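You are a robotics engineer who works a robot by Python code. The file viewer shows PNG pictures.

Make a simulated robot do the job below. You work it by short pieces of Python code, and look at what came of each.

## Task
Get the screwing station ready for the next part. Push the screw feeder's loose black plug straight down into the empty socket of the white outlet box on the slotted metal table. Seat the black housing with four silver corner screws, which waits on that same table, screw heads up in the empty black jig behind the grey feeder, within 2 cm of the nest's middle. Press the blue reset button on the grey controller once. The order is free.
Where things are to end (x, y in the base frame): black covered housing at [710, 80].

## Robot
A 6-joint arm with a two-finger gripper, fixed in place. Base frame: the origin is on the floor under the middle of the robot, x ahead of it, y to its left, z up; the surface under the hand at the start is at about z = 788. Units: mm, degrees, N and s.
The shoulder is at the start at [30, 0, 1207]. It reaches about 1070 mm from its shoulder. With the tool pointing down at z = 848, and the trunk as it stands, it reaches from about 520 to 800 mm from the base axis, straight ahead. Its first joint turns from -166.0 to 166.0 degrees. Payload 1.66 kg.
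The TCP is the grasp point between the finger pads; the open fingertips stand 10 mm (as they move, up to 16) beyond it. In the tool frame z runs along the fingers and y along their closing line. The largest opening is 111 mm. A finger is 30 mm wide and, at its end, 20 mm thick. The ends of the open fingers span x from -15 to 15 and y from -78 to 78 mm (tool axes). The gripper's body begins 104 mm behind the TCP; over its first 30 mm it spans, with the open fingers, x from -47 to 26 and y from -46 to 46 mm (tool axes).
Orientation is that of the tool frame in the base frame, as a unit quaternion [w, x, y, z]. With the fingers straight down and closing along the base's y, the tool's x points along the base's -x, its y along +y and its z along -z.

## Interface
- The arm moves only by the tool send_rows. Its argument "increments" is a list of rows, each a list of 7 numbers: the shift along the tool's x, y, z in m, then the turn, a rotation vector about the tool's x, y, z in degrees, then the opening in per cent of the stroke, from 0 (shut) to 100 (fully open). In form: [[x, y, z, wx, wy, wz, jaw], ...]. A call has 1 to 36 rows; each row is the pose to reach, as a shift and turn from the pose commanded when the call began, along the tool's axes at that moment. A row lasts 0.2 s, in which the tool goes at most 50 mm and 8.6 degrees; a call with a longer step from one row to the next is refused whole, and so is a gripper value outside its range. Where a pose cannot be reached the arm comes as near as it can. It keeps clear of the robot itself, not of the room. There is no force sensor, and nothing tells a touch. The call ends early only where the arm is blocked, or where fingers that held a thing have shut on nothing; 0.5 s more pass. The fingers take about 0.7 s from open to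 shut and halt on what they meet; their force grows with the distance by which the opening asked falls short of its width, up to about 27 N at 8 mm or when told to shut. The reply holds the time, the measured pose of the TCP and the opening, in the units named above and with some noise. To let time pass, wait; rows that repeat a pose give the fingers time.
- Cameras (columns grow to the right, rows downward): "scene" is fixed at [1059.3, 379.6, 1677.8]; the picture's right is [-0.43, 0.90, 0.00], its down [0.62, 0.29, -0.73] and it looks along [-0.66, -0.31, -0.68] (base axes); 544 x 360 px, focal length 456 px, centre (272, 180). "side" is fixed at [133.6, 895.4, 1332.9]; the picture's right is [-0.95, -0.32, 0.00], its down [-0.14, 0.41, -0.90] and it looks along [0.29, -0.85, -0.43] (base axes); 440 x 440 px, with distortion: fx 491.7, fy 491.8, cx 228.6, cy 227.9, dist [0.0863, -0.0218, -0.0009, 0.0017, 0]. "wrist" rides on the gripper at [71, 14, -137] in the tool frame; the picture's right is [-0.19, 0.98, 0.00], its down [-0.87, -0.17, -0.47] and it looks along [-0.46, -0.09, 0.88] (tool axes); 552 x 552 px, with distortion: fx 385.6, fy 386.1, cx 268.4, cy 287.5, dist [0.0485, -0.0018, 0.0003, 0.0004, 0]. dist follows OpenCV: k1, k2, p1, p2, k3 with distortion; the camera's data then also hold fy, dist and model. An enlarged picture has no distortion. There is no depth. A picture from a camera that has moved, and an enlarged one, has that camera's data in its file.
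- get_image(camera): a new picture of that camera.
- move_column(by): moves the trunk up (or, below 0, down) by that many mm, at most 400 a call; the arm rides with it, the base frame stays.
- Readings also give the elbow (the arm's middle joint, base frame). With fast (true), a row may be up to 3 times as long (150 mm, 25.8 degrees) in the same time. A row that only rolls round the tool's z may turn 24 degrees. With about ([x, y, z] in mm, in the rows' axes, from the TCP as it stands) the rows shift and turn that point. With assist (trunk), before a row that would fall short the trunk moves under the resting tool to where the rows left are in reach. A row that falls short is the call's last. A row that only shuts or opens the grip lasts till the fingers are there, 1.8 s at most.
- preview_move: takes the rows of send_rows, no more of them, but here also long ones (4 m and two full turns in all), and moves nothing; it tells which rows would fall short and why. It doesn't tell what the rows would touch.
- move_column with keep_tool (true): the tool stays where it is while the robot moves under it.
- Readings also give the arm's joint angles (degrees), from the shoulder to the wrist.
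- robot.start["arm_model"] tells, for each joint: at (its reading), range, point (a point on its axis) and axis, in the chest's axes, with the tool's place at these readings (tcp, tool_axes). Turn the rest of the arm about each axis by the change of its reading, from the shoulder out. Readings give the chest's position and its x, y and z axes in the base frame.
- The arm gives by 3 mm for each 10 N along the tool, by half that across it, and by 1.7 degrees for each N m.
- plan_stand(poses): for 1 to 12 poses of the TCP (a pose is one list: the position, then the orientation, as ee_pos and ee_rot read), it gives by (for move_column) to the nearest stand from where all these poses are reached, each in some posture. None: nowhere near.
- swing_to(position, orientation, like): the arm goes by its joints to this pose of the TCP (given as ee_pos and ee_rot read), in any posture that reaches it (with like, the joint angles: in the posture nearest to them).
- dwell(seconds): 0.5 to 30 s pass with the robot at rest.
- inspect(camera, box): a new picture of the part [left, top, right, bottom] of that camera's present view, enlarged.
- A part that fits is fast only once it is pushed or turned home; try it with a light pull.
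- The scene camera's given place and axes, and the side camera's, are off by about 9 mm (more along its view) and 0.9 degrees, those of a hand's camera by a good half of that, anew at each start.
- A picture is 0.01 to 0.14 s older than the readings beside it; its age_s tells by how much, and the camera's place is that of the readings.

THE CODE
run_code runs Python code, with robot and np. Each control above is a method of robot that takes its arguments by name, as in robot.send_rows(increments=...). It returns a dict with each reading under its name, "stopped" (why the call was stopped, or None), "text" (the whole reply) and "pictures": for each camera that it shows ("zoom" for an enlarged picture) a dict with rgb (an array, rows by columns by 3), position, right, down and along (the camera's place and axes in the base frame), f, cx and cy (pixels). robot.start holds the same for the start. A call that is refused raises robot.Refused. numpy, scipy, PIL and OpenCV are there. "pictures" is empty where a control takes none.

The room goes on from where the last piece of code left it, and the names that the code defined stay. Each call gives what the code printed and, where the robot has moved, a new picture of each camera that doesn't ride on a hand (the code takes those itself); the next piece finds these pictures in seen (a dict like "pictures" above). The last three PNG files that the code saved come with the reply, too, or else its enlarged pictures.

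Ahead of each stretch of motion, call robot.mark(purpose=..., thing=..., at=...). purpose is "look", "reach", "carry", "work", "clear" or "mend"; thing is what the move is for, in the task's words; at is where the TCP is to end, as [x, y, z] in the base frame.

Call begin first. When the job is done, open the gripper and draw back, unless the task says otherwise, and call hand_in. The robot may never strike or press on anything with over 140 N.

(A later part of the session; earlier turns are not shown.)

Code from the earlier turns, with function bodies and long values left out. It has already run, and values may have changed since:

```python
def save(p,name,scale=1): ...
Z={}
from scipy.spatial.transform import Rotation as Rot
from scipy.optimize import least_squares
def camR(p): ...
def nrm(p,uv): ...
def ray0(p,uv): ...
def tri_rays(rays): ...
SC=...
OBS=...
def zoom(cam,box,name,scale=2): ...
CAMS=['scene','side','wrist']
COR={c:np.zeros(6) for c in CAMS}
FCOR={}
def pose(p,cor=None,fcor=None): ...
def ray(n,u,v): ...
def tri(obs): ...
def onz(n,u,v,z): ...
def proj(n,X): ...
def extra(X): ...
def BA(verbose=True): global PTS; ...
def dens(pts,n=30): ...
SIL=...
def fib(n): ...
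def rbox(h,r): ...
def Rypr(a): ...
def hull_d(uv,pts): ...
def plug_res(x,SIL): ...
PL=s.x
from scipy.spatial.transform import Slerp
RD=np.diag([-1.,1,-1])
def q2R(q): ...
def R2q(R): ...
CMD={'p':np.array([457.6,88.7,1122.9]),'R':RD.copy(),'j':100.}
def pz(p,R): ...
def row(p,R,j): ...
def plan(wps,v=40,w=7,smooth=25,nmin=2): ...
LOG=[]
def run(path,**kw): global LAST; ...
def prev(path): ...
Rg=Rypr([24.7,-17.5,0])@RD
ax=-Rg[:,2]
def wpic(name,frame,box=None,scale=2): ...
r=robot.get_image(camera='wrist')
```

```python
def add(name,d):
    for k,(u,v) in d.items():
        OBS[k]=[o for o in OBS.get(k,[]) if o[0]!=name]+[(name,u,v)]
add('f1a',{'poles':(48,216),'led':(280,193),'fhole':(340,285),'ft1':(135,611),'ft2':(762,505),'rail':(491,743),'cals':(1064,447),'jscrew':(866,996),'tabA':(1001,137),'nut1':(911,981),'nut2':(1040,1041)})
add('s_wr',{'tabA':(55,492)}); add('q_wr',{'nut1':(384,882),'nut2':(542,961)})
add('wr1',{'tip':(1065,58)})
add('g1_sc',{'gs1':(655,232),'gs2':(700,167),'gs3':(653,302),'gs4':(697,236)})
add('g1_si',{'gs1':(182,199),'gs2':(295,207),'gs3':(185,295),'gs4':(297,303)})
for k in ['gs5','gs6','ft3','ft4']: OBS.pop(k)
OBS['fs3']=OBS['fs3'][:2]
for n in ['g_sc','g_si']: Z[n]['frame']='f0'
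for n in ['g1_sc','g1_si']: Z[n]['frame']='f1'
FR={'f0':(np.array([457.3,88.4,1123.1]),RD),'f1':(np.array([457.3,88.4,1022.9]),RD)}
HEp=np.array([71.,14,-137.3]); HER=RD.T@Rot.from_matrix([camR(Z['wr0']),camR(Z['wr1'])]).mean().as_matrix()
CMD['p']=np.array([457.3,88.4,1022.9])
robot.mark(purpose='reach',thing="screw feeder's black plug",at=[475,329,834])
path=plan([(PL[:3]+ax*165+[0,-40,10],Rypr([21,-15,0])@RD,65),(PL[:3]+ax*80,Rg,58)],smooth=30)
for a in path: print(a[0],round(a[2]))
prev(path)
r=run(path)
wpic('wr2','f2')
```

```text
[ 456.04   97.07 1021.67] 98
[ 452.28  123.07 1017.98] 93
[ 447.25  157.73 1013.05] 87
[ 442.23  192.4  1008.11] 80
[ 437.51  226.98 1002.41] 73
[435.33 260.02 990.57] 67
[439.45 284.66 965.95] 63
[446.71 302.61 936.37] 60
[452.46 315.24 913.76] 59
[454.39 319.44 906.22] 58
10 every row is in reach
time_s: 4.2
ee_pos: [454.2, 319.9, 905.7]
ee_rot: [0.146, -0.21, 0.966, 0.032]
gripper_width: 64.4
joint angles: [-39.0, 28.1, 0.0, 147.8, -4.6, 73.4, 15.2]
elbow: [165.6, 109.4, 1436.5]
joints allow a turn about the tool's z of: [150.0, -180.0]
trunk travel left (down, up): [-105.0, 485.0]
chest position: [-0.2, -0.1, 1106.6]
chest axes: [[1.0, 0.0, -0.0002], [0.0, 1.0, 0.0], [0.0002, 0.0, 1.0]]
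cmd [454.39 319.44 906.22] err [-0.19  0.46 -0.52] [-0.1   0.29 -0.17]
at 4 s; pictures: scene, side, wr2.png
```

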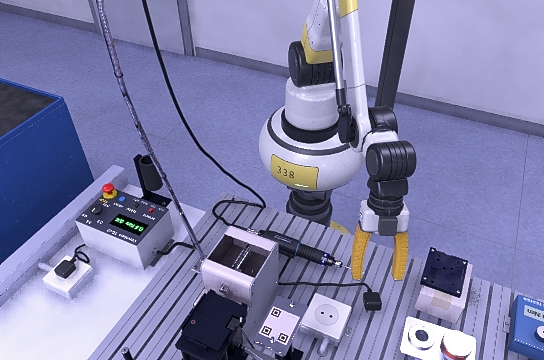

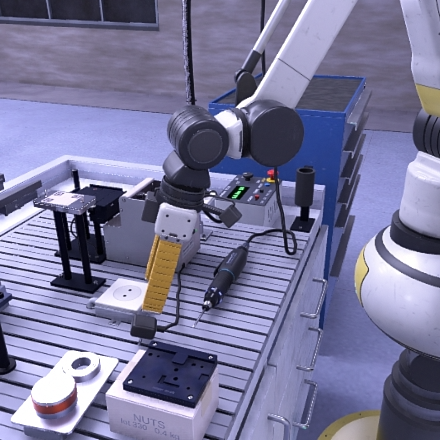

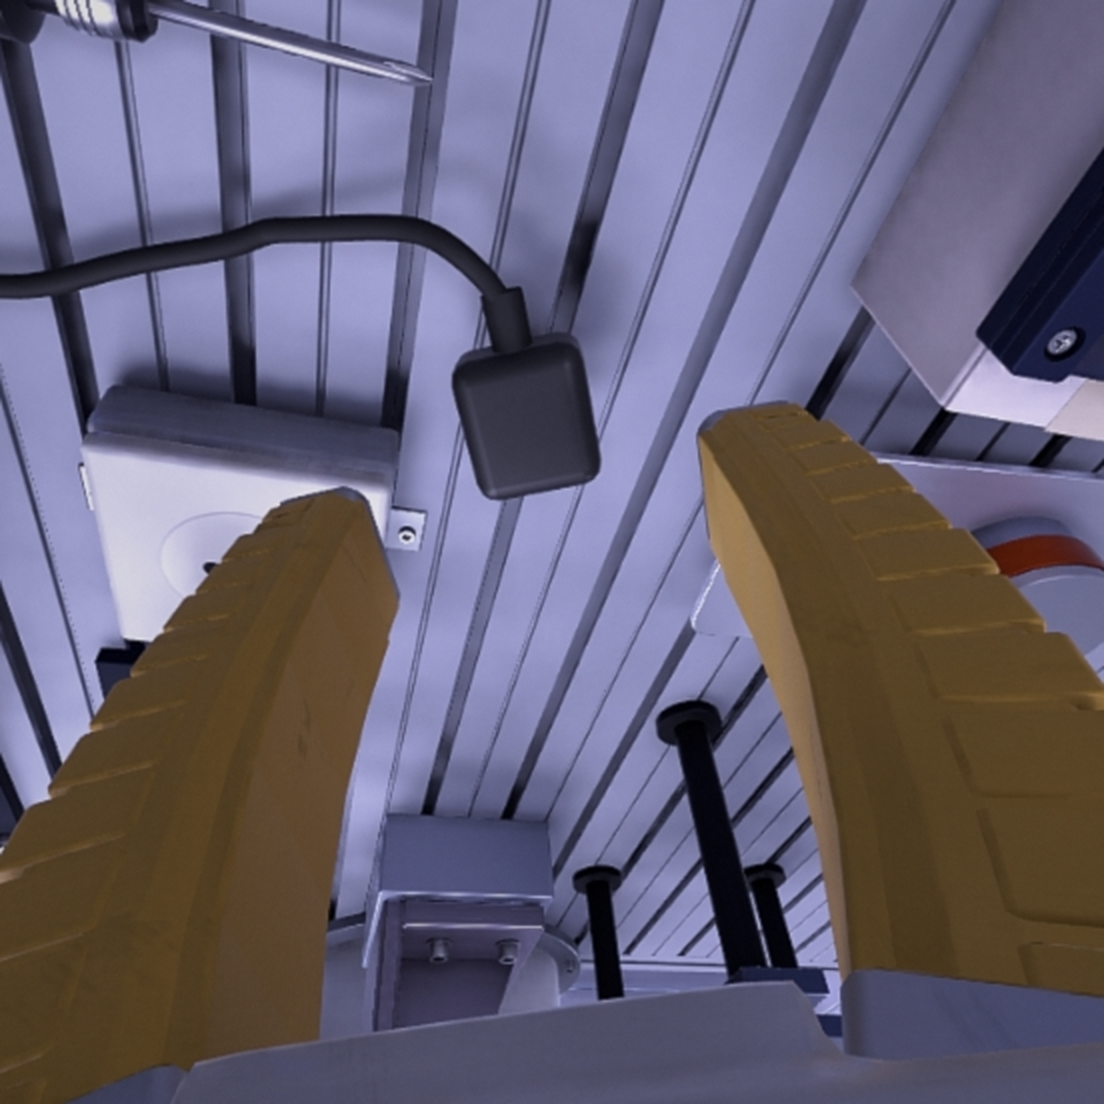

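```python
def setframe(f,wname):
    p=Z[wname];Rw=camR(p)@HER.T;pw=np.array(p['position'])-Rw@HEp
    Rm=q2R(LAST['ee_rot']);pm=np.array(LAST['ee_pos'])
    print('cam-derived',pw-CMD['p'],Rot.from_matrix(Rw@CMD['R'].T).as_rotvec(degrees=True),'read',pm-CMD['p'],Rot.from_matrix(Rm@CMD['R'].T).as_rotvec(degrees=True))
    FR[f]=((pw+pm+CMD['p'])/3,Rot.from_matrix([Rw,Rm,CMD['R']]).mean().as_matrix())
setframe('f2','wr2')
wpic('f2a','f2',[175,135,325,285])
zoom('scene',[340,190,430,290],'g2_sc',2)
zoom('side',[115,195,235,345],'g2_si',2)
```

```text
cam-derived [ 1.9   0.99 -1.37] [-0.14  0.2  -0.18] read [-0.19  0.46 -0.52] [-0.1   0.29 -0.17]
at 4 s; pictures: f2a.png, g2_sc.png, g2_si.png
```

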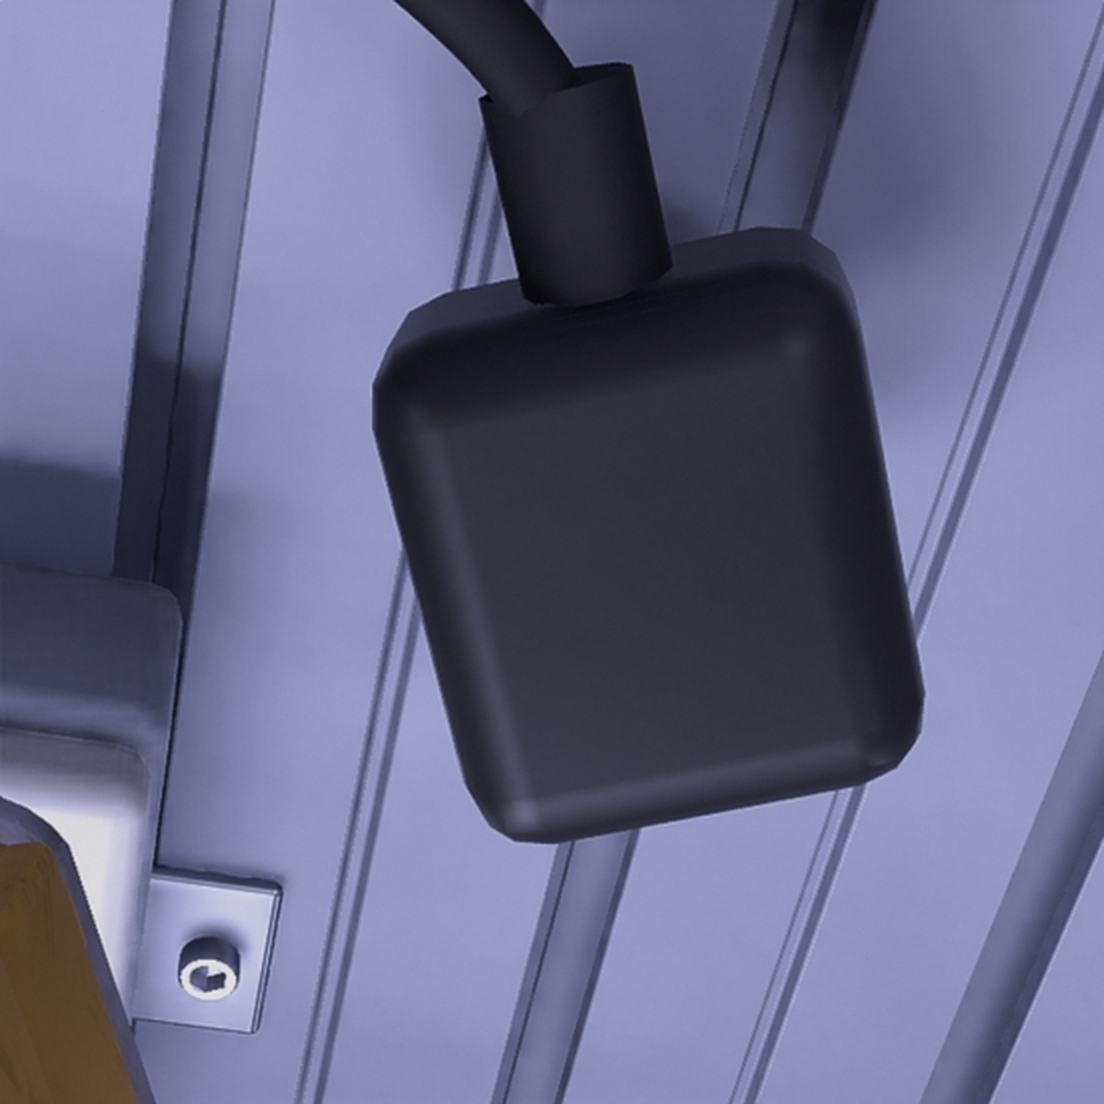

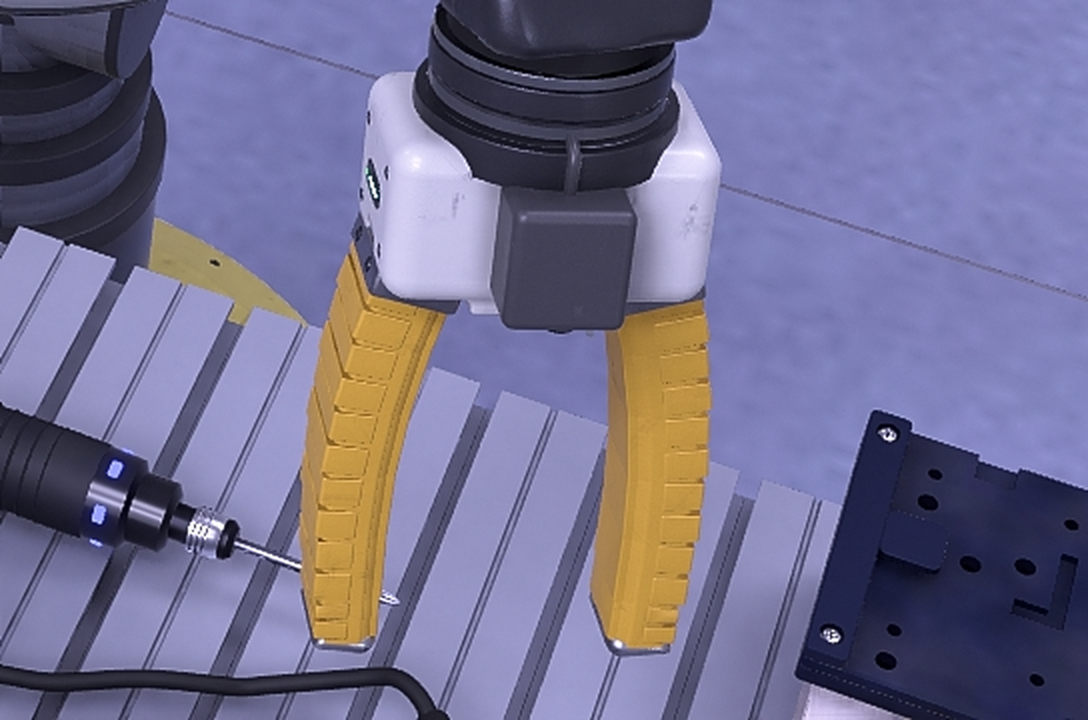

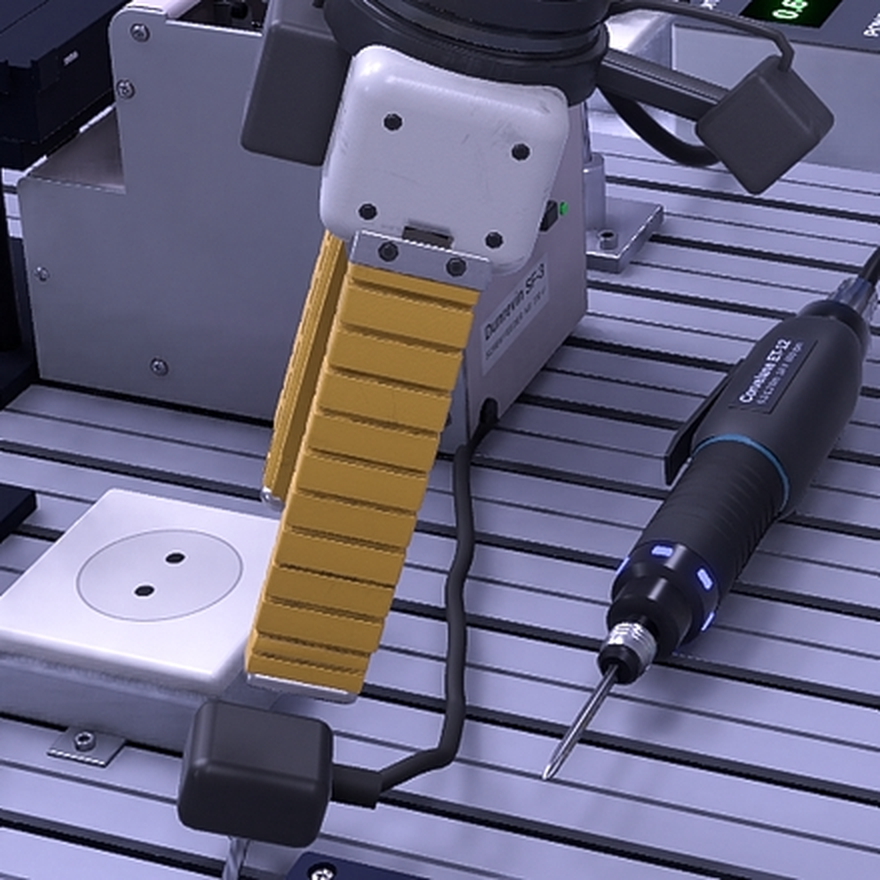

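```python
add('f2a',{'tabB':(209,979)})
add('wr2',{'tip':(433,79),'hs4':(1062,344)})
add('p2_si',{'tabB':(35,465),'holeB':(189,86.5)}); add('p2_sc',{'holeB':(45,556),'tip':(454,45)})
add('g2_si',{'tip':(545,780),'holeA':(175,558),'holeB':(144.5,591)})
GOBS=[]
for i in range(1,5):
    for o in OBS.pop('gs%d'%i): GOBS.append((o[0],i,1,o[1],o[2]))
def addg(n,side,pts):
    for i,q in enumerate(pts):
        if q is not None: GOBS.append((n,i+1,side,*q))
addg('g2_si',1,[(392,121),(520,151),(367,211),(493,240)])
addg('g2_sc',-1,[(387,173),(369,118),(379,249),(361,194)])
Z['g2_si']['frame']=Z['g2_sc']['frame']='f2'
GP=np.array([15.2,46,-143,-119.])
def gpt(i,side,g): return np.array([-g[0] if i in(1,3) else g[0],side*g[1],g[2] if i<3 else g[3]])
def rv(c): return Rot.from_rotvec(np.radians(c)).as_matrix()
def tool(f,fcor=None):
    fcor=FCOR if fcor is None else fcor
    p,R=FR[f];c=fcor.get(f,np.zeros(6));return p+c[:3],rv(c[3:])@R
def pose(p,cor=None,fcor=None):
    cor=COR if cor is None else cor
    c=cor[p['cam']]
    if p['cam']=='wrist':
        t,Rt=tool(p['frame'],fcor);o=t+Rt@HEp;R=Rt@HER
    else:
        if '_R' not in p: p['_R']=camR(p)
        R=p['_R'];o=np.array(p['position'],float)
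    return o+R@c[:3],R@rv(c[3:])
EQZ=[('hs1','hs4'),('hs2','hs3'),('cc1','cc2'),('cc1','cc3'),('ft1','ft2'),('qr1','qr2'),('holeA','holeB'),('fs1','fs3'),('tabA','tabB')]
def BA(verbose=True):
    global PTS,GP
    keys=[k for k in OBS if len(OBS[k])>1]; frames=sorted(FR)
    X0=np.array([tri(OBS[k])[0] for k in keys])
    names=sorted({o[0] for k in keys for o in OBS[k]})
    data={n:[] for n in names}
    for i,k in enumerate(keys):
        for n,u,v in OBS[k]: data[n].append((i,*nrm(Z[n],(u/SC[n],v/SC[n]))))
    data={n:np.array(d) for n,d in data.items()}
    gd={}
    for n,i,sd,u,v in GOBS: gd.setdefault(n,[]).append((i,sd,nrm(Z[n],(u/SC[n],v/SC[n]))))
    nf=len(frames)
    def unpack(x):
        return {c:x[6*i:6*i+6] for i,c in enumerate(CAMS)},{f:x[22+6*i:28+6*i] for i,f in enumerate(frames)},x[22+6*nf:].reshape(-1,3),x[18:22]
    def res(x,det=False):
        cor,fc,X,g=unpack(x);r=[];D={};PC={}
        def ps(n):
            k=(Z[n]['cam'],Z[n].get('frame') if Z[n]['cam']=='wrist' else None)
            if k not in PC: PC[k]=pose(Z[n],cor,fc)
            return PC[k]
        for n in names:
            o,R=ps(n);d=data[n];q=(X[d[:,0].astype(int)]-o)@R
            e=(q[:,:2]/q[:,2:]-d[:,1:])*Z[n]['f']*SC[n]
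            r.append(e.ravel()/1.0)
            if det:
                for i,ee in zip(d[:,0],e): D.setdefault(keys[int(i)],[]).append(round(float(np.linalg.norm(ee)),1))
        for n,L in gd.items():
            o,R=ps(n);t,Rt=tool(Z[n]['frame'],fc)
            q=(np.array([gpt(i,sd,g) for i,sd,_ in L])@Rt.T+t-o)@R
            e=(q[:,:2]/q[:,2:]-np.array([l[2] for l in L]))*Z[n]['f']*SC[n];r.append(e.ravel())
            if det: D[n]=np.round(np.linalg.norm(e,axis=1),1)
        for c in ['scene','side']: r.append(cor[c]/[8,8,14,.8,.8,.8])
        r.append(cor['wrist']/[4,4,7,.45,.45,.45])
        for f in frames: r.append(fc[f]/[.5,.5,.5,.12,.12,.12])
        Xd=dict(zip(keys,X))
        r.append([(Xd[a][2]-Xd[b][2])/.6 for a,b in EQZ])
        return D if det else np.concatenate(r)
    x0=np.concatenate([COR[c] for c in CAMS]+[GP]+[FCOR.get(f,np.zeros(6)) for f in frames]+[X0.ravel()])
    s=least_squares(res,x0,loss='soft_l1',f_scale=1.5,x_scale='jac')
    cor,fc,X,GP=unpack(s.x);COR.update(cor);FCOR.update(fc);PTS=dict(zip(keys,X))
    sd=np.sqrt(np.diag(np.linalg.inv(s.jac.T@s.jac)));sc,sf,sX,sg=unpack(sd)
    print('cost',s.cost,'GP',GP,sg)
    for c in CAMS: print(c,COR[c],'+-',sc[c])
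    for f in frames: print(f,FCOR[f])
    D=res(s.x,True)
    for n in gd: print(n,D[n])
    for k,sx in zip(keys,sX):
        if verbose is True or k in verbose or max(D[k])>2.5: print(k,PTS[k],'+-',sx,D[k])
FCOR={}
BA()
SIL['f2a']=[(760,229),(720,236),(805,231),(835,253),(855,300),(890,500),(924,690),(919,742),(895,770),(860,785),(700,815),(555,842),(512,840),(487,825),(467,790),(420,605),(374,425),(374,385),(408,315),(445,295),(500,282)]
s=least_squares(plug_res,PL,args=(SIL,),loss='soft_l1');PL=s.x;print(PL,np.abs(s.fun).mean())
Rp=Rypr(PL[3:6])
for o in ([('p2_sc',578,507),('p2_si',408,830)],[('p2_sc',473,506),('p_wr',253,590)]):
    X=tri(o);print(X,Rp.T@(X[0]-PL[:3]))
```

```text
cost 35.66384215104812 GP [  15.33   43.37 -143.06 -118.97] [0.08 0.26 2.98 3.  ]
scene [-1.24 -5.95 -8.    0.57 -0.79 -0.14] +- [2.43 2.47 2.58 0.14 0.16 0.13]
side [ 0.28  2.61 -1.27 -0.72 -0.4  -0.16] +- [2.64 2.82 2.12 0.12 0.18 0.13]
wrist [-0.47  3.3  10.44 -0.14 -0.04  0.76] +- [0.53 1.6  2.66 0.14 0.14 0.17]
f0 [ 0.12 -0.25 -0.5  -0.   -0.03 -0.01]
f1 [ 0.04 -0.01  0.21  0.02 -0.03  0.01]
f2 [-0.15  0.26  0.2  -0.1   0.01 -0.06]
g_sc [0.6 0.4 0.2 0.3]
g_si [0.3 0.7 0.3 0.4]
g1_sc [0.8 0.6 1.1 0.5]
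g1_si [0.6 0.8 0.4 1.1]
g2_si [0.3 0.2 0.3 0.6]
g2_sc [0.6 0.2 2.1 0.8]
holeA [550.01 241.68 829.08] +- [0.91 0.8  3.19] [0.2, 0.7, 0.2, 0.3]
holeB [549.94 260.6  829.06] +- [0.92 0.82 3.17] [0.4, 0.5, 0.3, 0.5, 0.6]
dot [730.72  51.42 931.06] +- [1.08 1.   3.23] [0.7, 0.5, 0.4]
tip [405.42 290.92 816.22] +- [0.87 0.93 3.22] [0.8, 1.2, 0.9, 0.5, 1.0, 1.0, 0.8]
hs1 [325.48 414.63 878.56] +- [0.99 1.15 3.1 ] [0.4, 0.2]
hs2 [325.32 484.13 873.73] +- [1.15 1.27 3.07] [0.1, 0.0]
hs3 [408.44 484.57 873.84] +- [1.17 1.17 3.03] [0.9, 0.5]
hs4 [408.58 414.81 878.47] +- [1.   1.02 3.05] [0.7, 0.4, 0.2]
blue [ 455.98 -372.01  821.05] +- [1.95 1.83 4.03] [0.2, 0.2]
estop [ 451.76 -417.25  843.71] +- [2.05 1.95 4.07] [0.3, 0.3]
power [ 457.58 -274.73  823.48] +- [1.68 1.55 3.88] [0.1, 0.1]
tabB [549.73 301.25 802.78] +- [1.   0.92 3.17] [0.3, 0.5, 1.0, 0.2]
cc1 [ 563.93 -241.17  812.36] +- [1.61 1.51 3.87] [0.5, 1.0]
cc2 [ 427.21 -241.48  812.86] +- [1.63 1.48 3.86] [1.4, 0.8]
cc3 [ 565.88 -438.59  812.91] +- [2.13 2.12 4.05] [0.8, 0.7]
holdscrew [ 346.19 -335.71  719.7 ] +- [2.02 1.89 4.21] [0.0, 0.0]
qr1 [673.19 192.12 976.81] +- [0.88 0.78 3.06] [1.3, 1.2, 0.2]
qr2 [710.91 192.28 976.92] +- [0.95 0.86 3.05] [0.4, 0.3, 0.3]
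fs1 [619.74 119.13 947.36] +- [0.82 0.72 3.16] [0.2, 0.3]
fs2 [627.72 119.18 925.49] +- [0.87 0.77 3.18] [0.6, 0.6]
fs3 [532.79 118.56 947.31] +- [0.72 0.64 3.17] [0.5, 0.4]
fs4 [515.36 119.1  925.42] +- [0.74 0.66 3.21] [0.2, 0.2]
fs5 [515.8  118.93 816.93] +- [0.93 0.84 3.35] [0.4, 0.4]
ft1 [539.36   8.29 954.39] +- [0.85 0.71 3.27] [4.8, 2.7, 0.6, 1.1]
ft2 [539.25 115.85 954.71] +- [0.7  0.62 3.18] [0.5, 0.9, 0.2, 0.8]
rail [590.07  59.5  945.52] +- [0.83 0.71 3.22] [0.6, 1.2, 0.4, 1.1]
post [830.1  -21.71 938.52] +- [1.39 1.42 3.34] [0.3, 0.3, 0.3]
cals [642.96 212.42 810.38] +- [1.07 0.9  3.23] [0.5, 0.8, 0.5]
poles [518.48 -41.37 809.97] +- [1.16 0.94 3.55] [0.5, 0.1, 0.5]
fhole [507.14  47.83 908.28] +- [0.83 0.69 3.3 ] [0.5, 0.1, 0.4]
led [506.19  29.74 857.47] +- [0.94 0.77 3.39] [0.4, 0.9, 0.4]
jscrew [704.05 125.42 926.59] +- [1.   0.89 3.16] [0.7, 0.4, 0.7]
tabA [549.68 201.07 802.73] +- [0.95 0.8  3.23] [0.4, 0.3]
nut1 [879.12 157.14 795.39] +- [3.46 1.44 4.27] [0.1, 0.0]
nut2 [920.69 202.09 797.35] +- [3.7  1.62 4.24] [0.1, 0.1]
[476.39 327.75 827.58  24.44 -17.29   0.21  19.84  17.85  11.56   5.64] 0.8600265552365255
(array([480.6 , 340.38, 798.81]), [0.0, 0.0]) [  0.1    9.64 -30.2 ]
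(array([488.8 , 322.78, 798.57]), [0.4, 0.4]) [  0.2   -9.77 -30.41]
at 4 s; pictures: none, as the robot has not moved
```

```python
def intool(f,X):
    t,R=tool(f);return R.T@(X-t)
for f,o in [('f2',[('g2_si',249,682),('g2_sc',667,652)]),('f2',[('g2_si',355,699),('wr2',792,403)]),
 ('f1',[('g1_si',160,795),('g1_sc',755,651)]),('f1',[('g1_si',258,803),('g1_sc',789,594),('wr1',972,383)]),
 ('f1',[('g1_si',350,652),('g1_sc',324,519)]),('f1',[('g1_si',428,662),('wr1',212,527)])]:
    X,e=tri(o);print(f,intool(f,X),e)
wpic('f2b','f2',[330,180,430,280])
wpic('f2c','f2',[115,225,215,325])
```

```text
f2 [-12.88  50.64  14.06] [0.12, 0.12]
f2 [14.22 51.16 12.65] [0.08, 0.08]
f1 [-12.49  78.2    4.66] [0.19, 0.19]
f1 [14.37 78.22  4.15] [0.99, 1.01, 0.55]
f1 [-13.08 -64.56  10.95] [0.52, 0.52]
f1 [ 12.42 -63.46  11.41] [0.45, 0.45]
at 4 s; pictures: f2b.png, f2c.png
```

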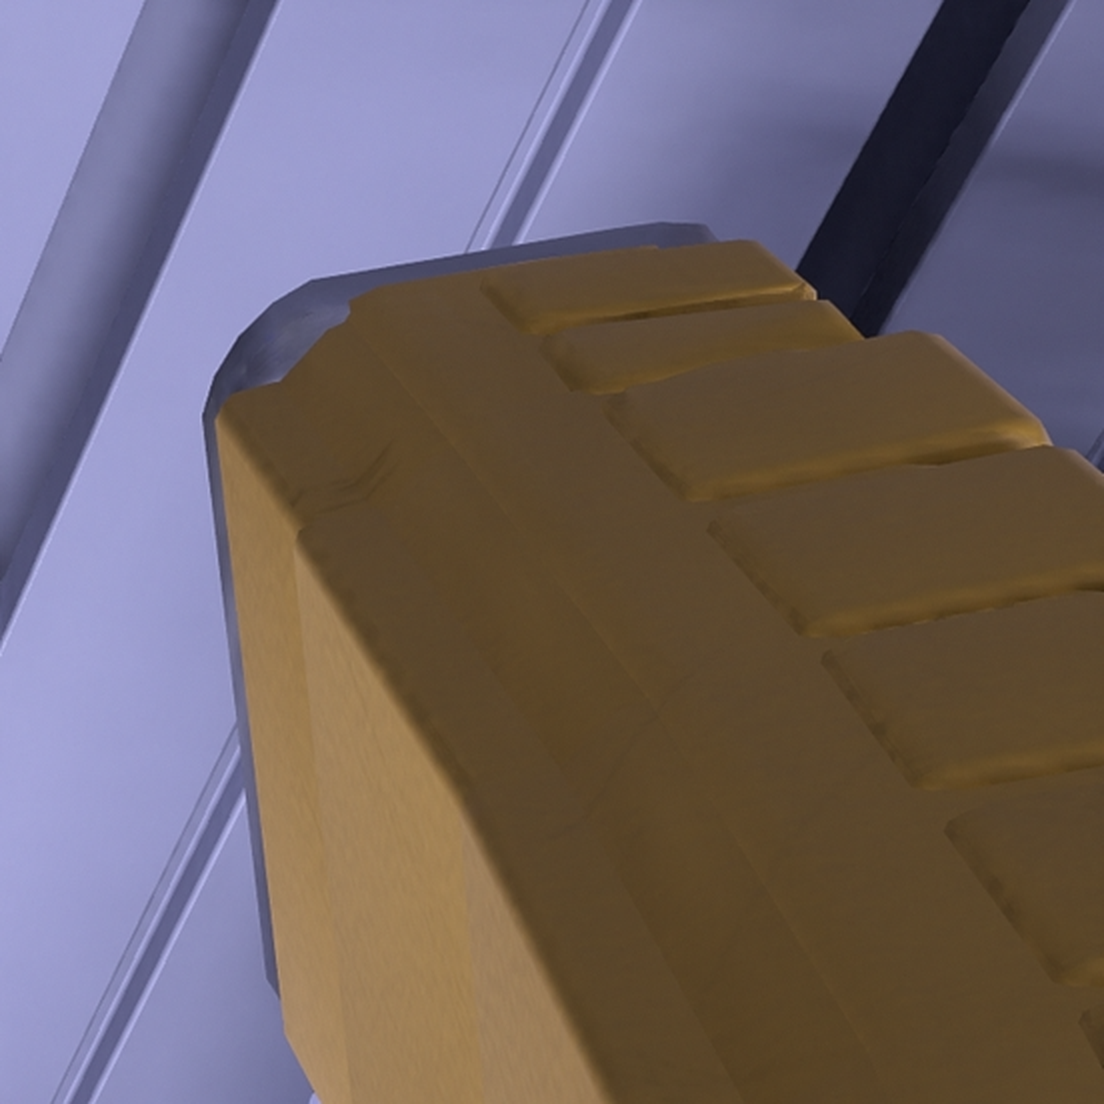

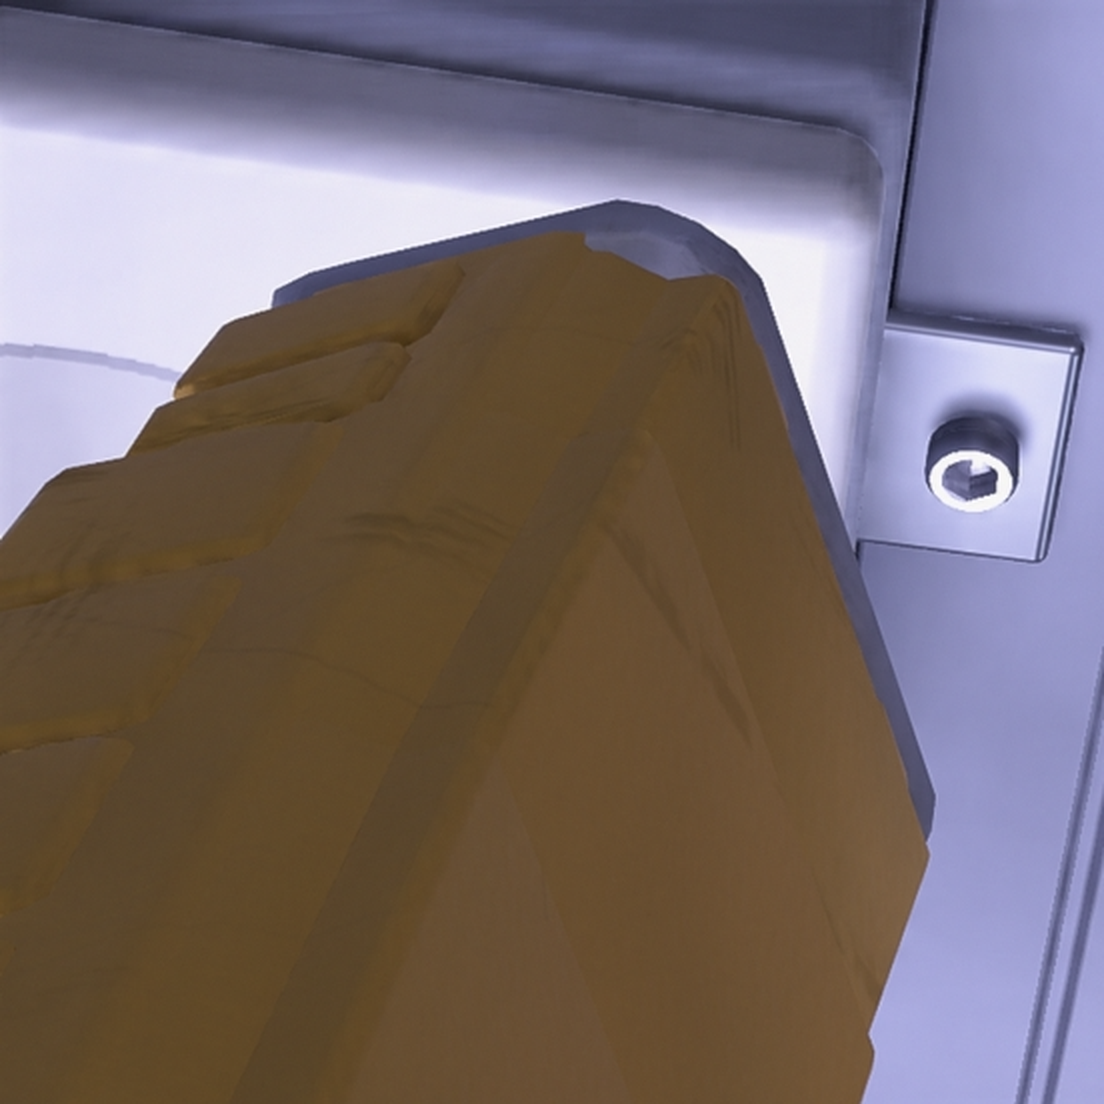

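```python
Rg=Rypr([PL[3],PL[4],0])@RD; ax=-Rg[:,2]
G=PL[:3]+ax*7.5
robot.mark(purpose='reach',thing="screw feeder's black plug",at=[round(float(v)) for v in G])
path=plan([(G,Rg,45)],v=22)
path+=[(G,Rg,38),(G,Rg,30),(G,Rg,15)]
r=run(path)
wpic('wr3','f3');setframe('f3','wr3')
zoom('scene',[345,265,400,325],'p3_sc',2)
zoom('side',[112,285,185,358],'p3_si',2.5)
```

```text
time_s: 7.0
ee_pos: [476.0, 325.9, 834.7]
ee_rot: [0.149, -0.209, 0.966, 0.03]
gripper_width: 32.4
joint angles: [-38.0, 40.5, 0.0, 156.9, -4.4, 73.0, 14.1]
elbow: [219.5, 150.6, 1392.5]
joints allow a turn about the tool's z of: [150.0, -180.0]
trunk travel left (down, up): [-105.0, 485.0]
chest position: [-0.5, -0.2, 1106.7]
chest axes: [[1.0, 0.0, 0.0001], [0.0, 1.0, 0.0001], [-0.0001, -0.0001, 1.0]]
cmd [474.36 326.83 834.74] err [ 1.64 -0.93 -0.04] [-0.15 -0.28 -0.06]
cam-derived [ 1.63 -2.79  0.84] [ 0.05 -0.35  0.08] read [ 1.64 -0.93 -0.04] [-0.15 -0.28 -0.06]
at 7 s; pictures: scene, side, wr3.png, p3_sc.png, p3_si.png
```

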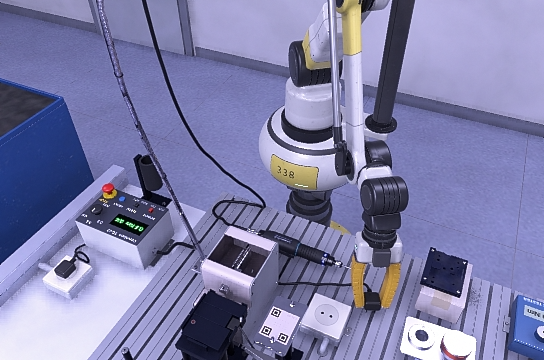

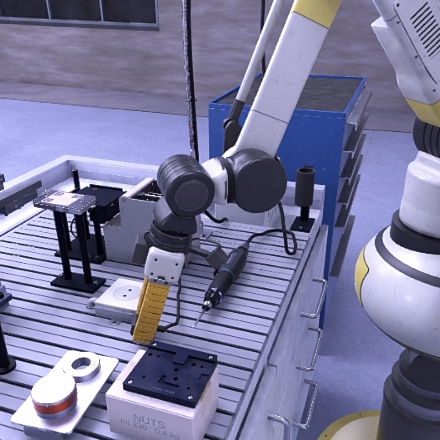

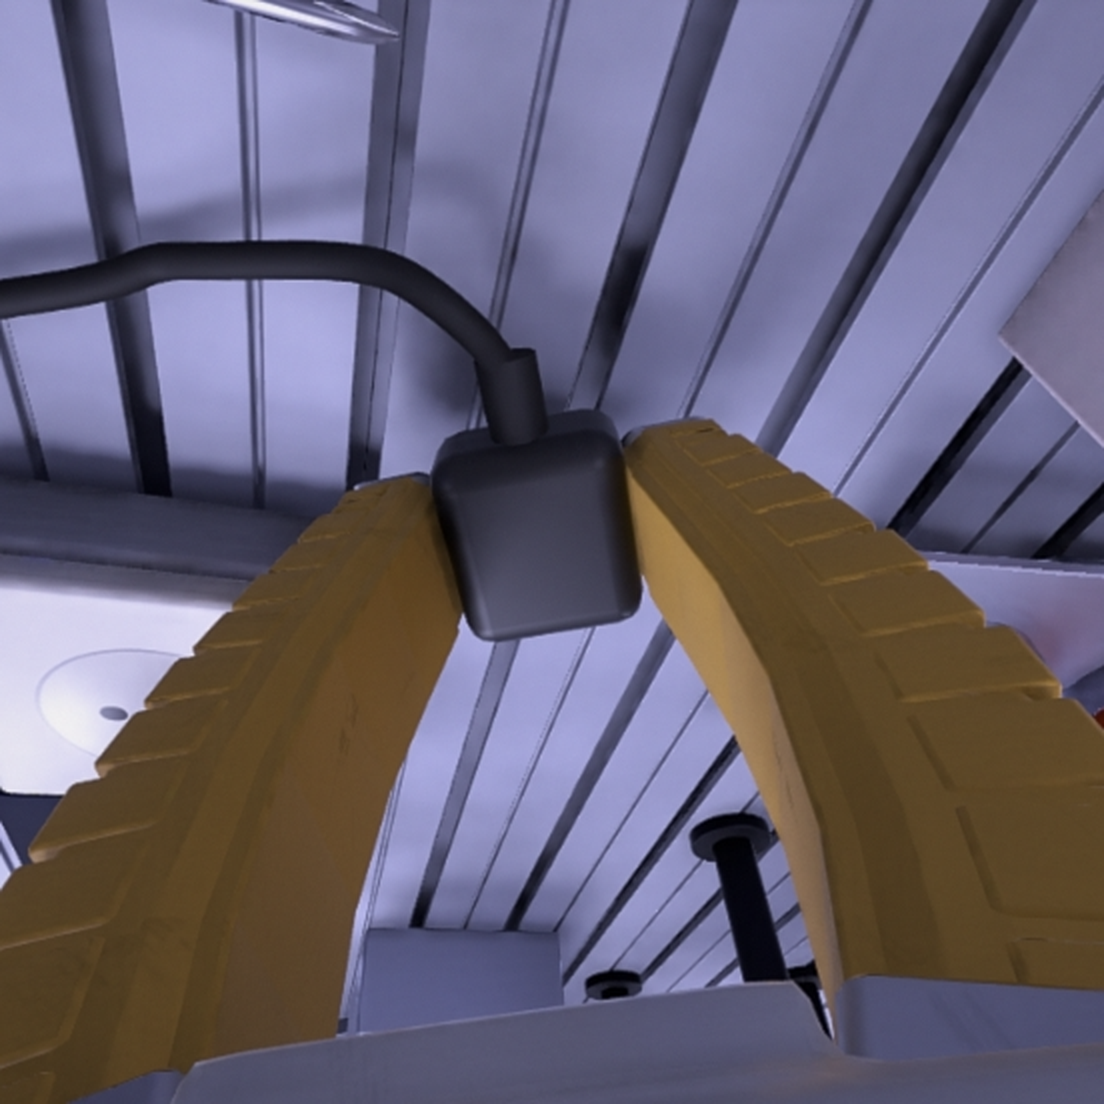

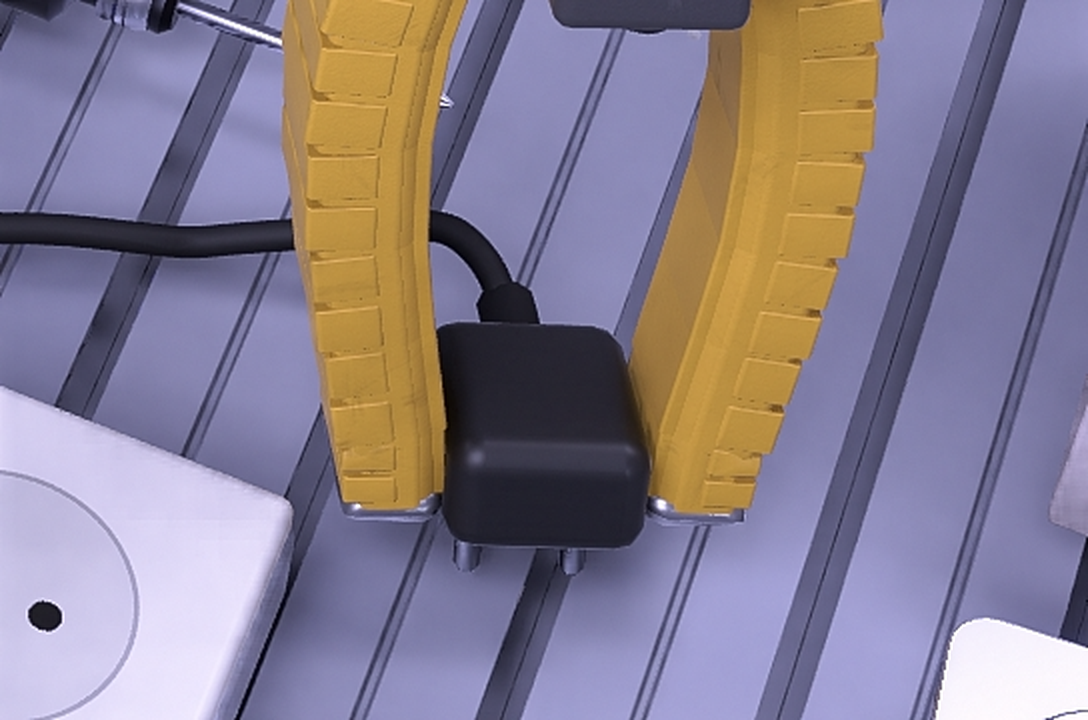

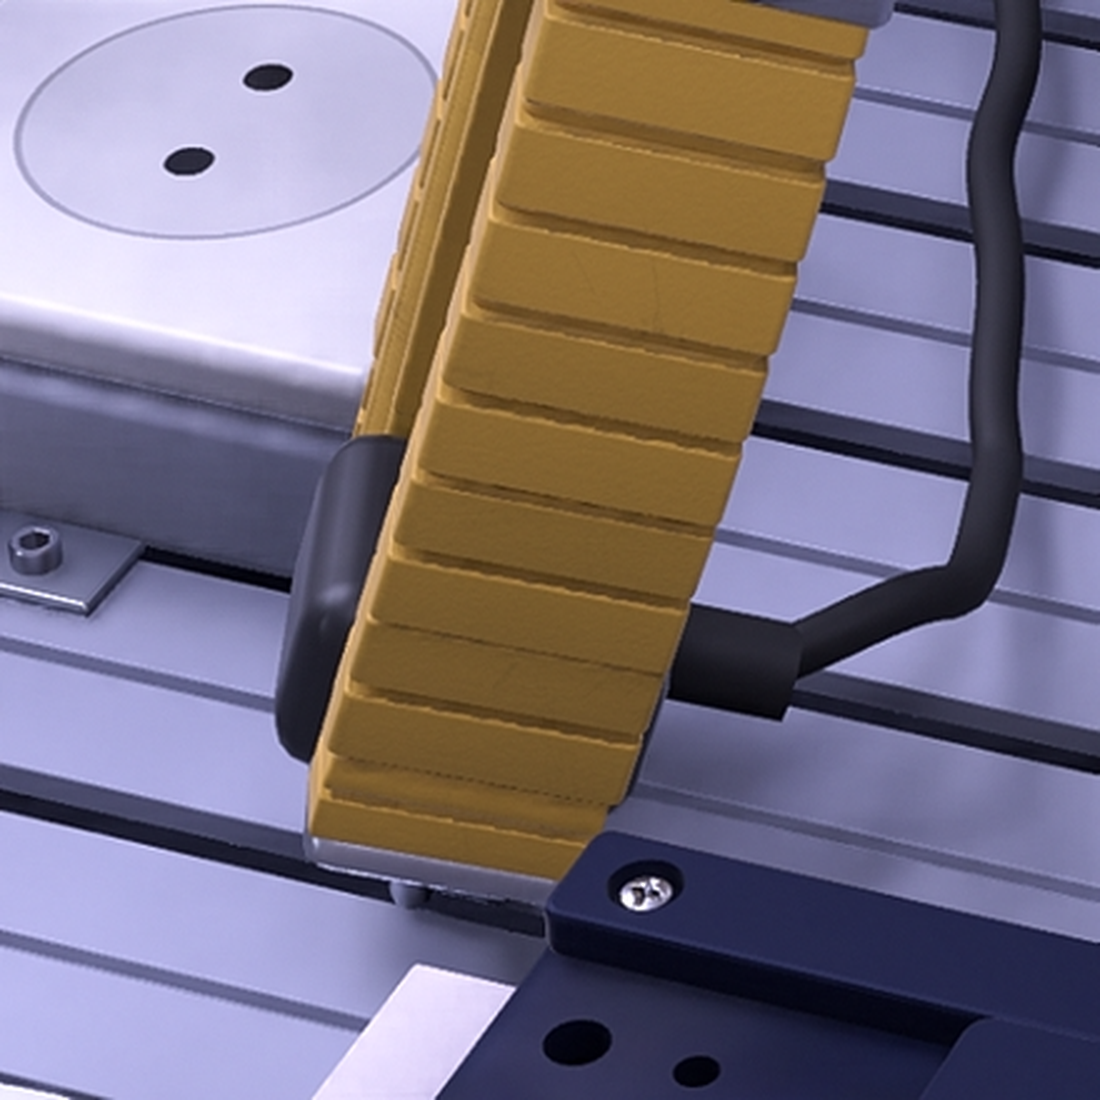

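```python
add('wr3',{'tip':(400,36),'holeA':(114,713.5)})
add('p3_si',{'holeA':(268,77)})
S0=(PTS['holeA']+PTS['holeB'])/2
H=S0+[0,0,39.5+9]
robot.mark(purpose='carry',thing="screw feeder's black plug",at=[round(float(v)) for v in H])
path=plan([(G+[6,-6,58],Rypr([19,-12,0])@RD,15),(H+[-8,8,16],RD,15),(H,RD,15)],v=24,w=6,smooth=12)
for a in path: print(a[0])
r=run(path)
wpic('wr4','f4');setframe('f4','wr4')
wpic('f4a','f4',[180,150,360,330])
zoom('scene',[300,275,355,335],'p4_sc',2)
zoom('side',[90,245,163,318],'p4_si',2.5)
```

```text
[474.94 326.25 840.35]
[476.68 324.5  857.19]
[479.6  321.59 879.48]
[490.78 310.39 892.27]
[506.2  294.96 893.09]
[521.78 279.36 893.29]
[537.59 263.53 891.41]
[547.36 253.76 881.86]
[549.98 251.14 877.57]
time_s: 9.3
ee_pos: [550.0, 252.3, 878.8]
ee_rot: [0.001, 0.0, 1.0, -0.001]
gripper_width: 32.1
joint angles: [-25.9, 41.7, 0.0, 138.5, -0.2, 90.0, 25.7]
elbow: [252.6, 111.4, 1389.6]
joints allow a turn about the tool's z of: [140.0, -190.0]
trunk travel left (down, up): [-105.0, 485.0]
chest position: [-0.4, 0.1, 1106.6]
chest axes: [[1.0, 0.0, 0.0], [0.0, 1.0, -0.0003], [0.0, 0.0003, 1.0]]
cmd [549.98 251.14 877.57] err [0.02 1.16 1.23] [-0.11 -0.11  0.  ]
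cam-derived [ 1.11  0.47 -1.03] [-0.02 -0.11  0.13] read [0.02 1.16 1.23] [-0.11 -0.11  0.  ]
at 9 s; pictures: scene, side, f4a.png, p4_sc.png, p4_si.png
```

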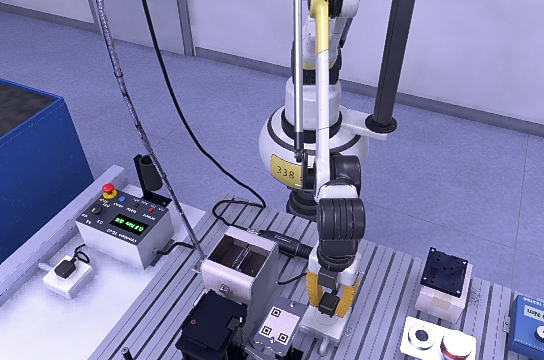

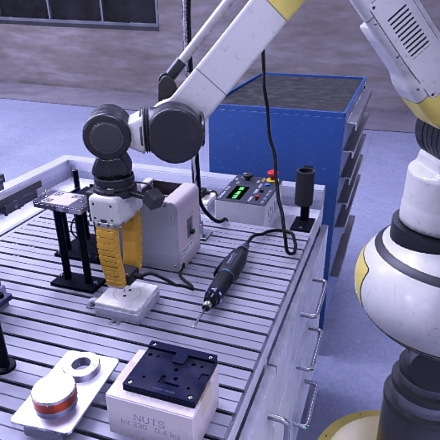

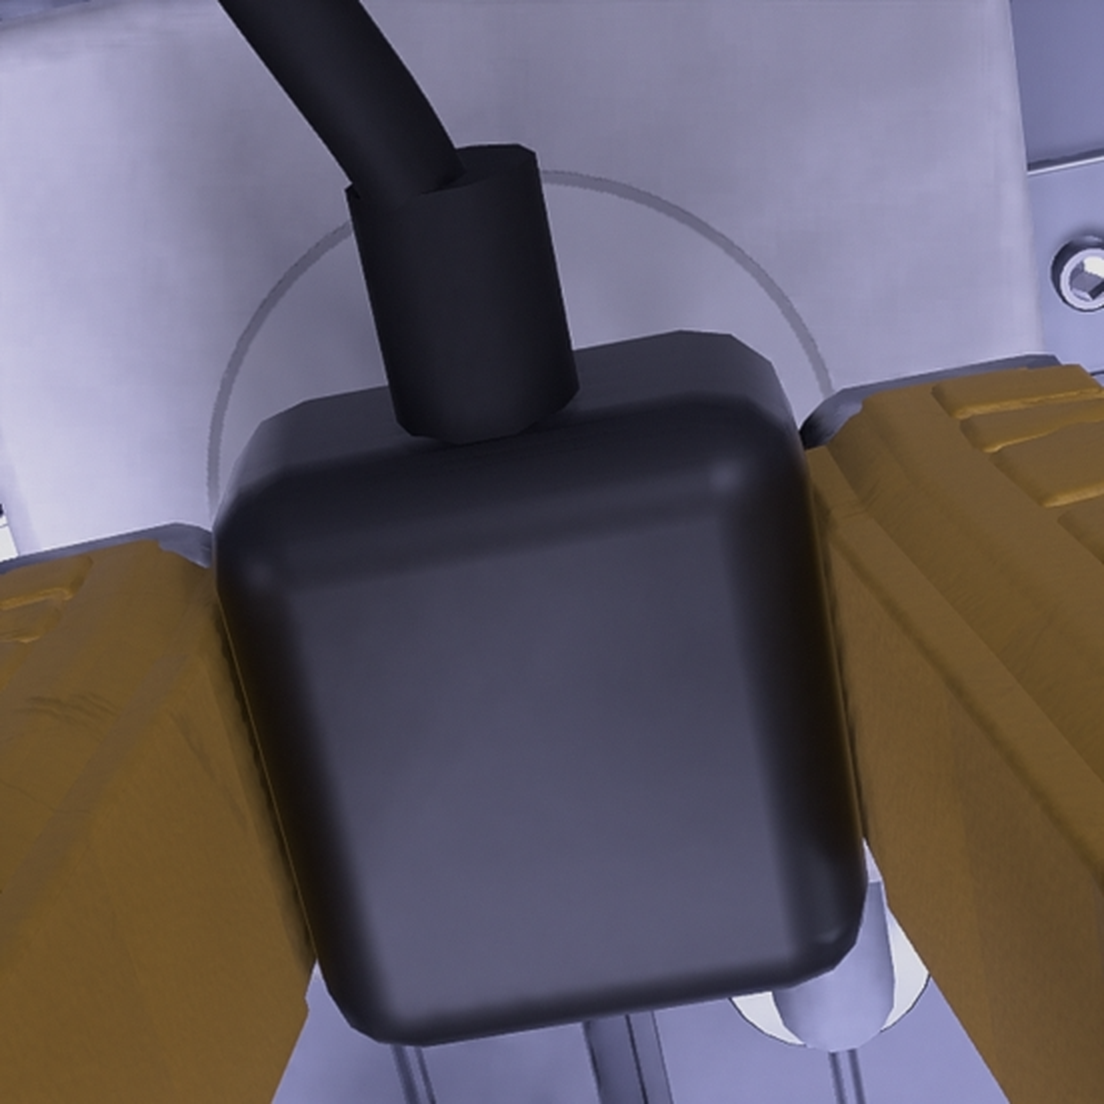

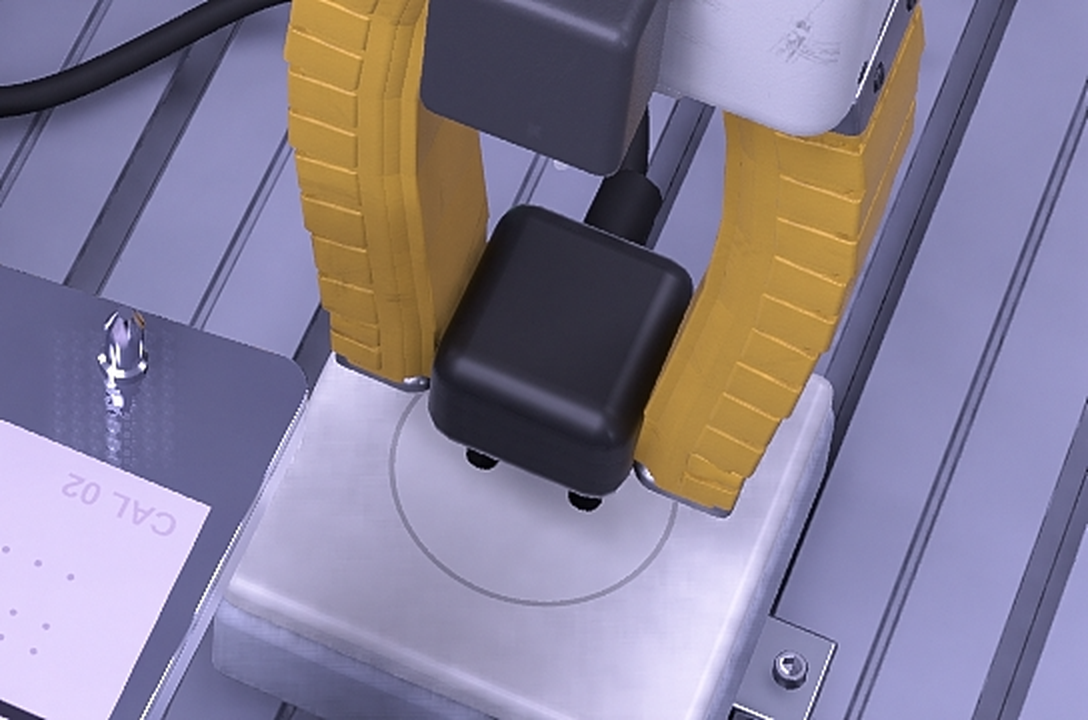

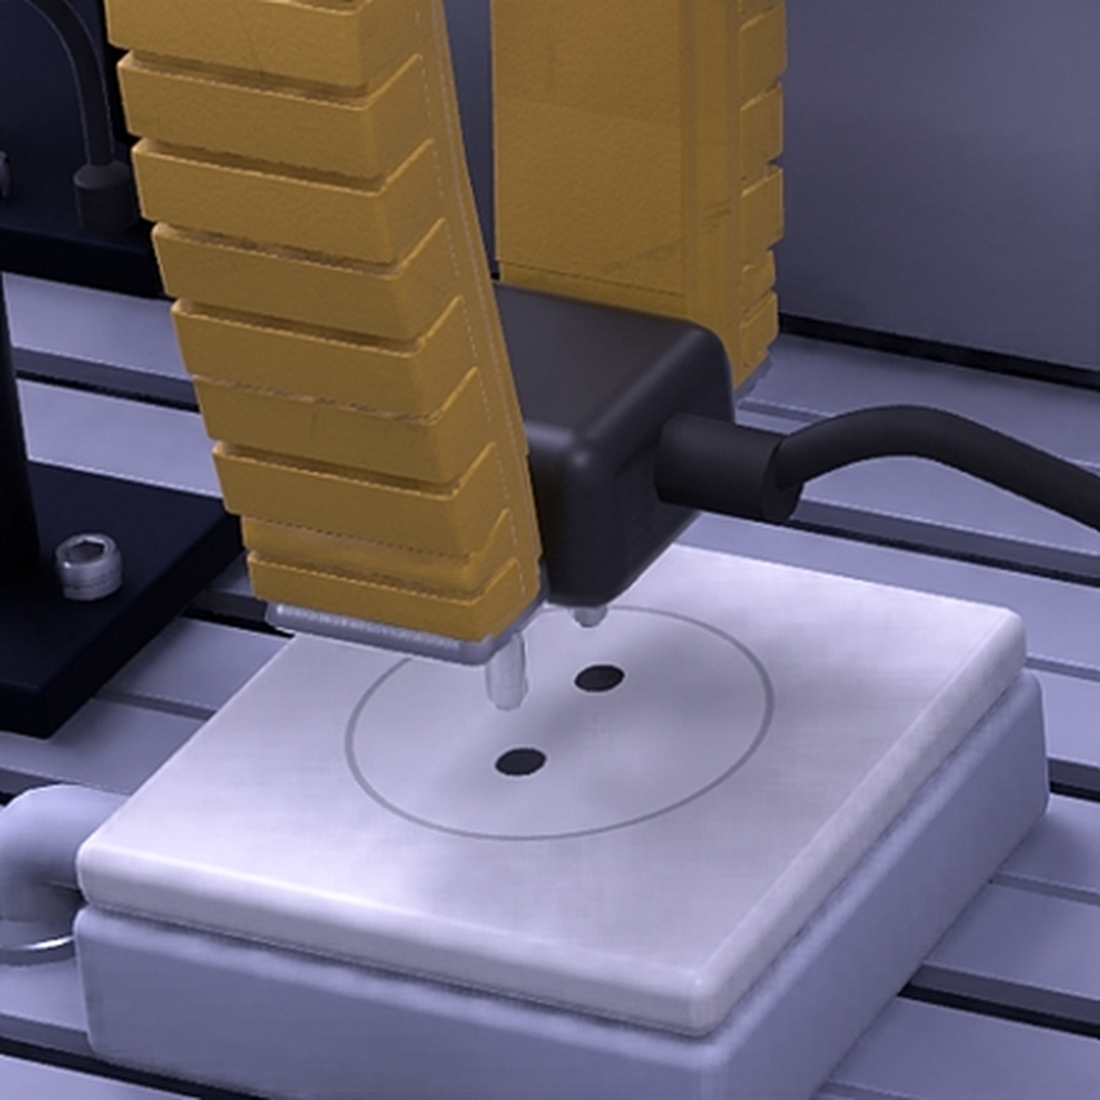

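```python
wpic('f4b','f4',[130,100,400,370])
zoom('side',[70,180,160,270],'g4_si',2);Z['g4_si']['frame']='f4'
save(Z['wr4'],'wr4.png',2)
```

```text
at 9 s; pictures: f4b.png, g4_si.png, wr4.png
```

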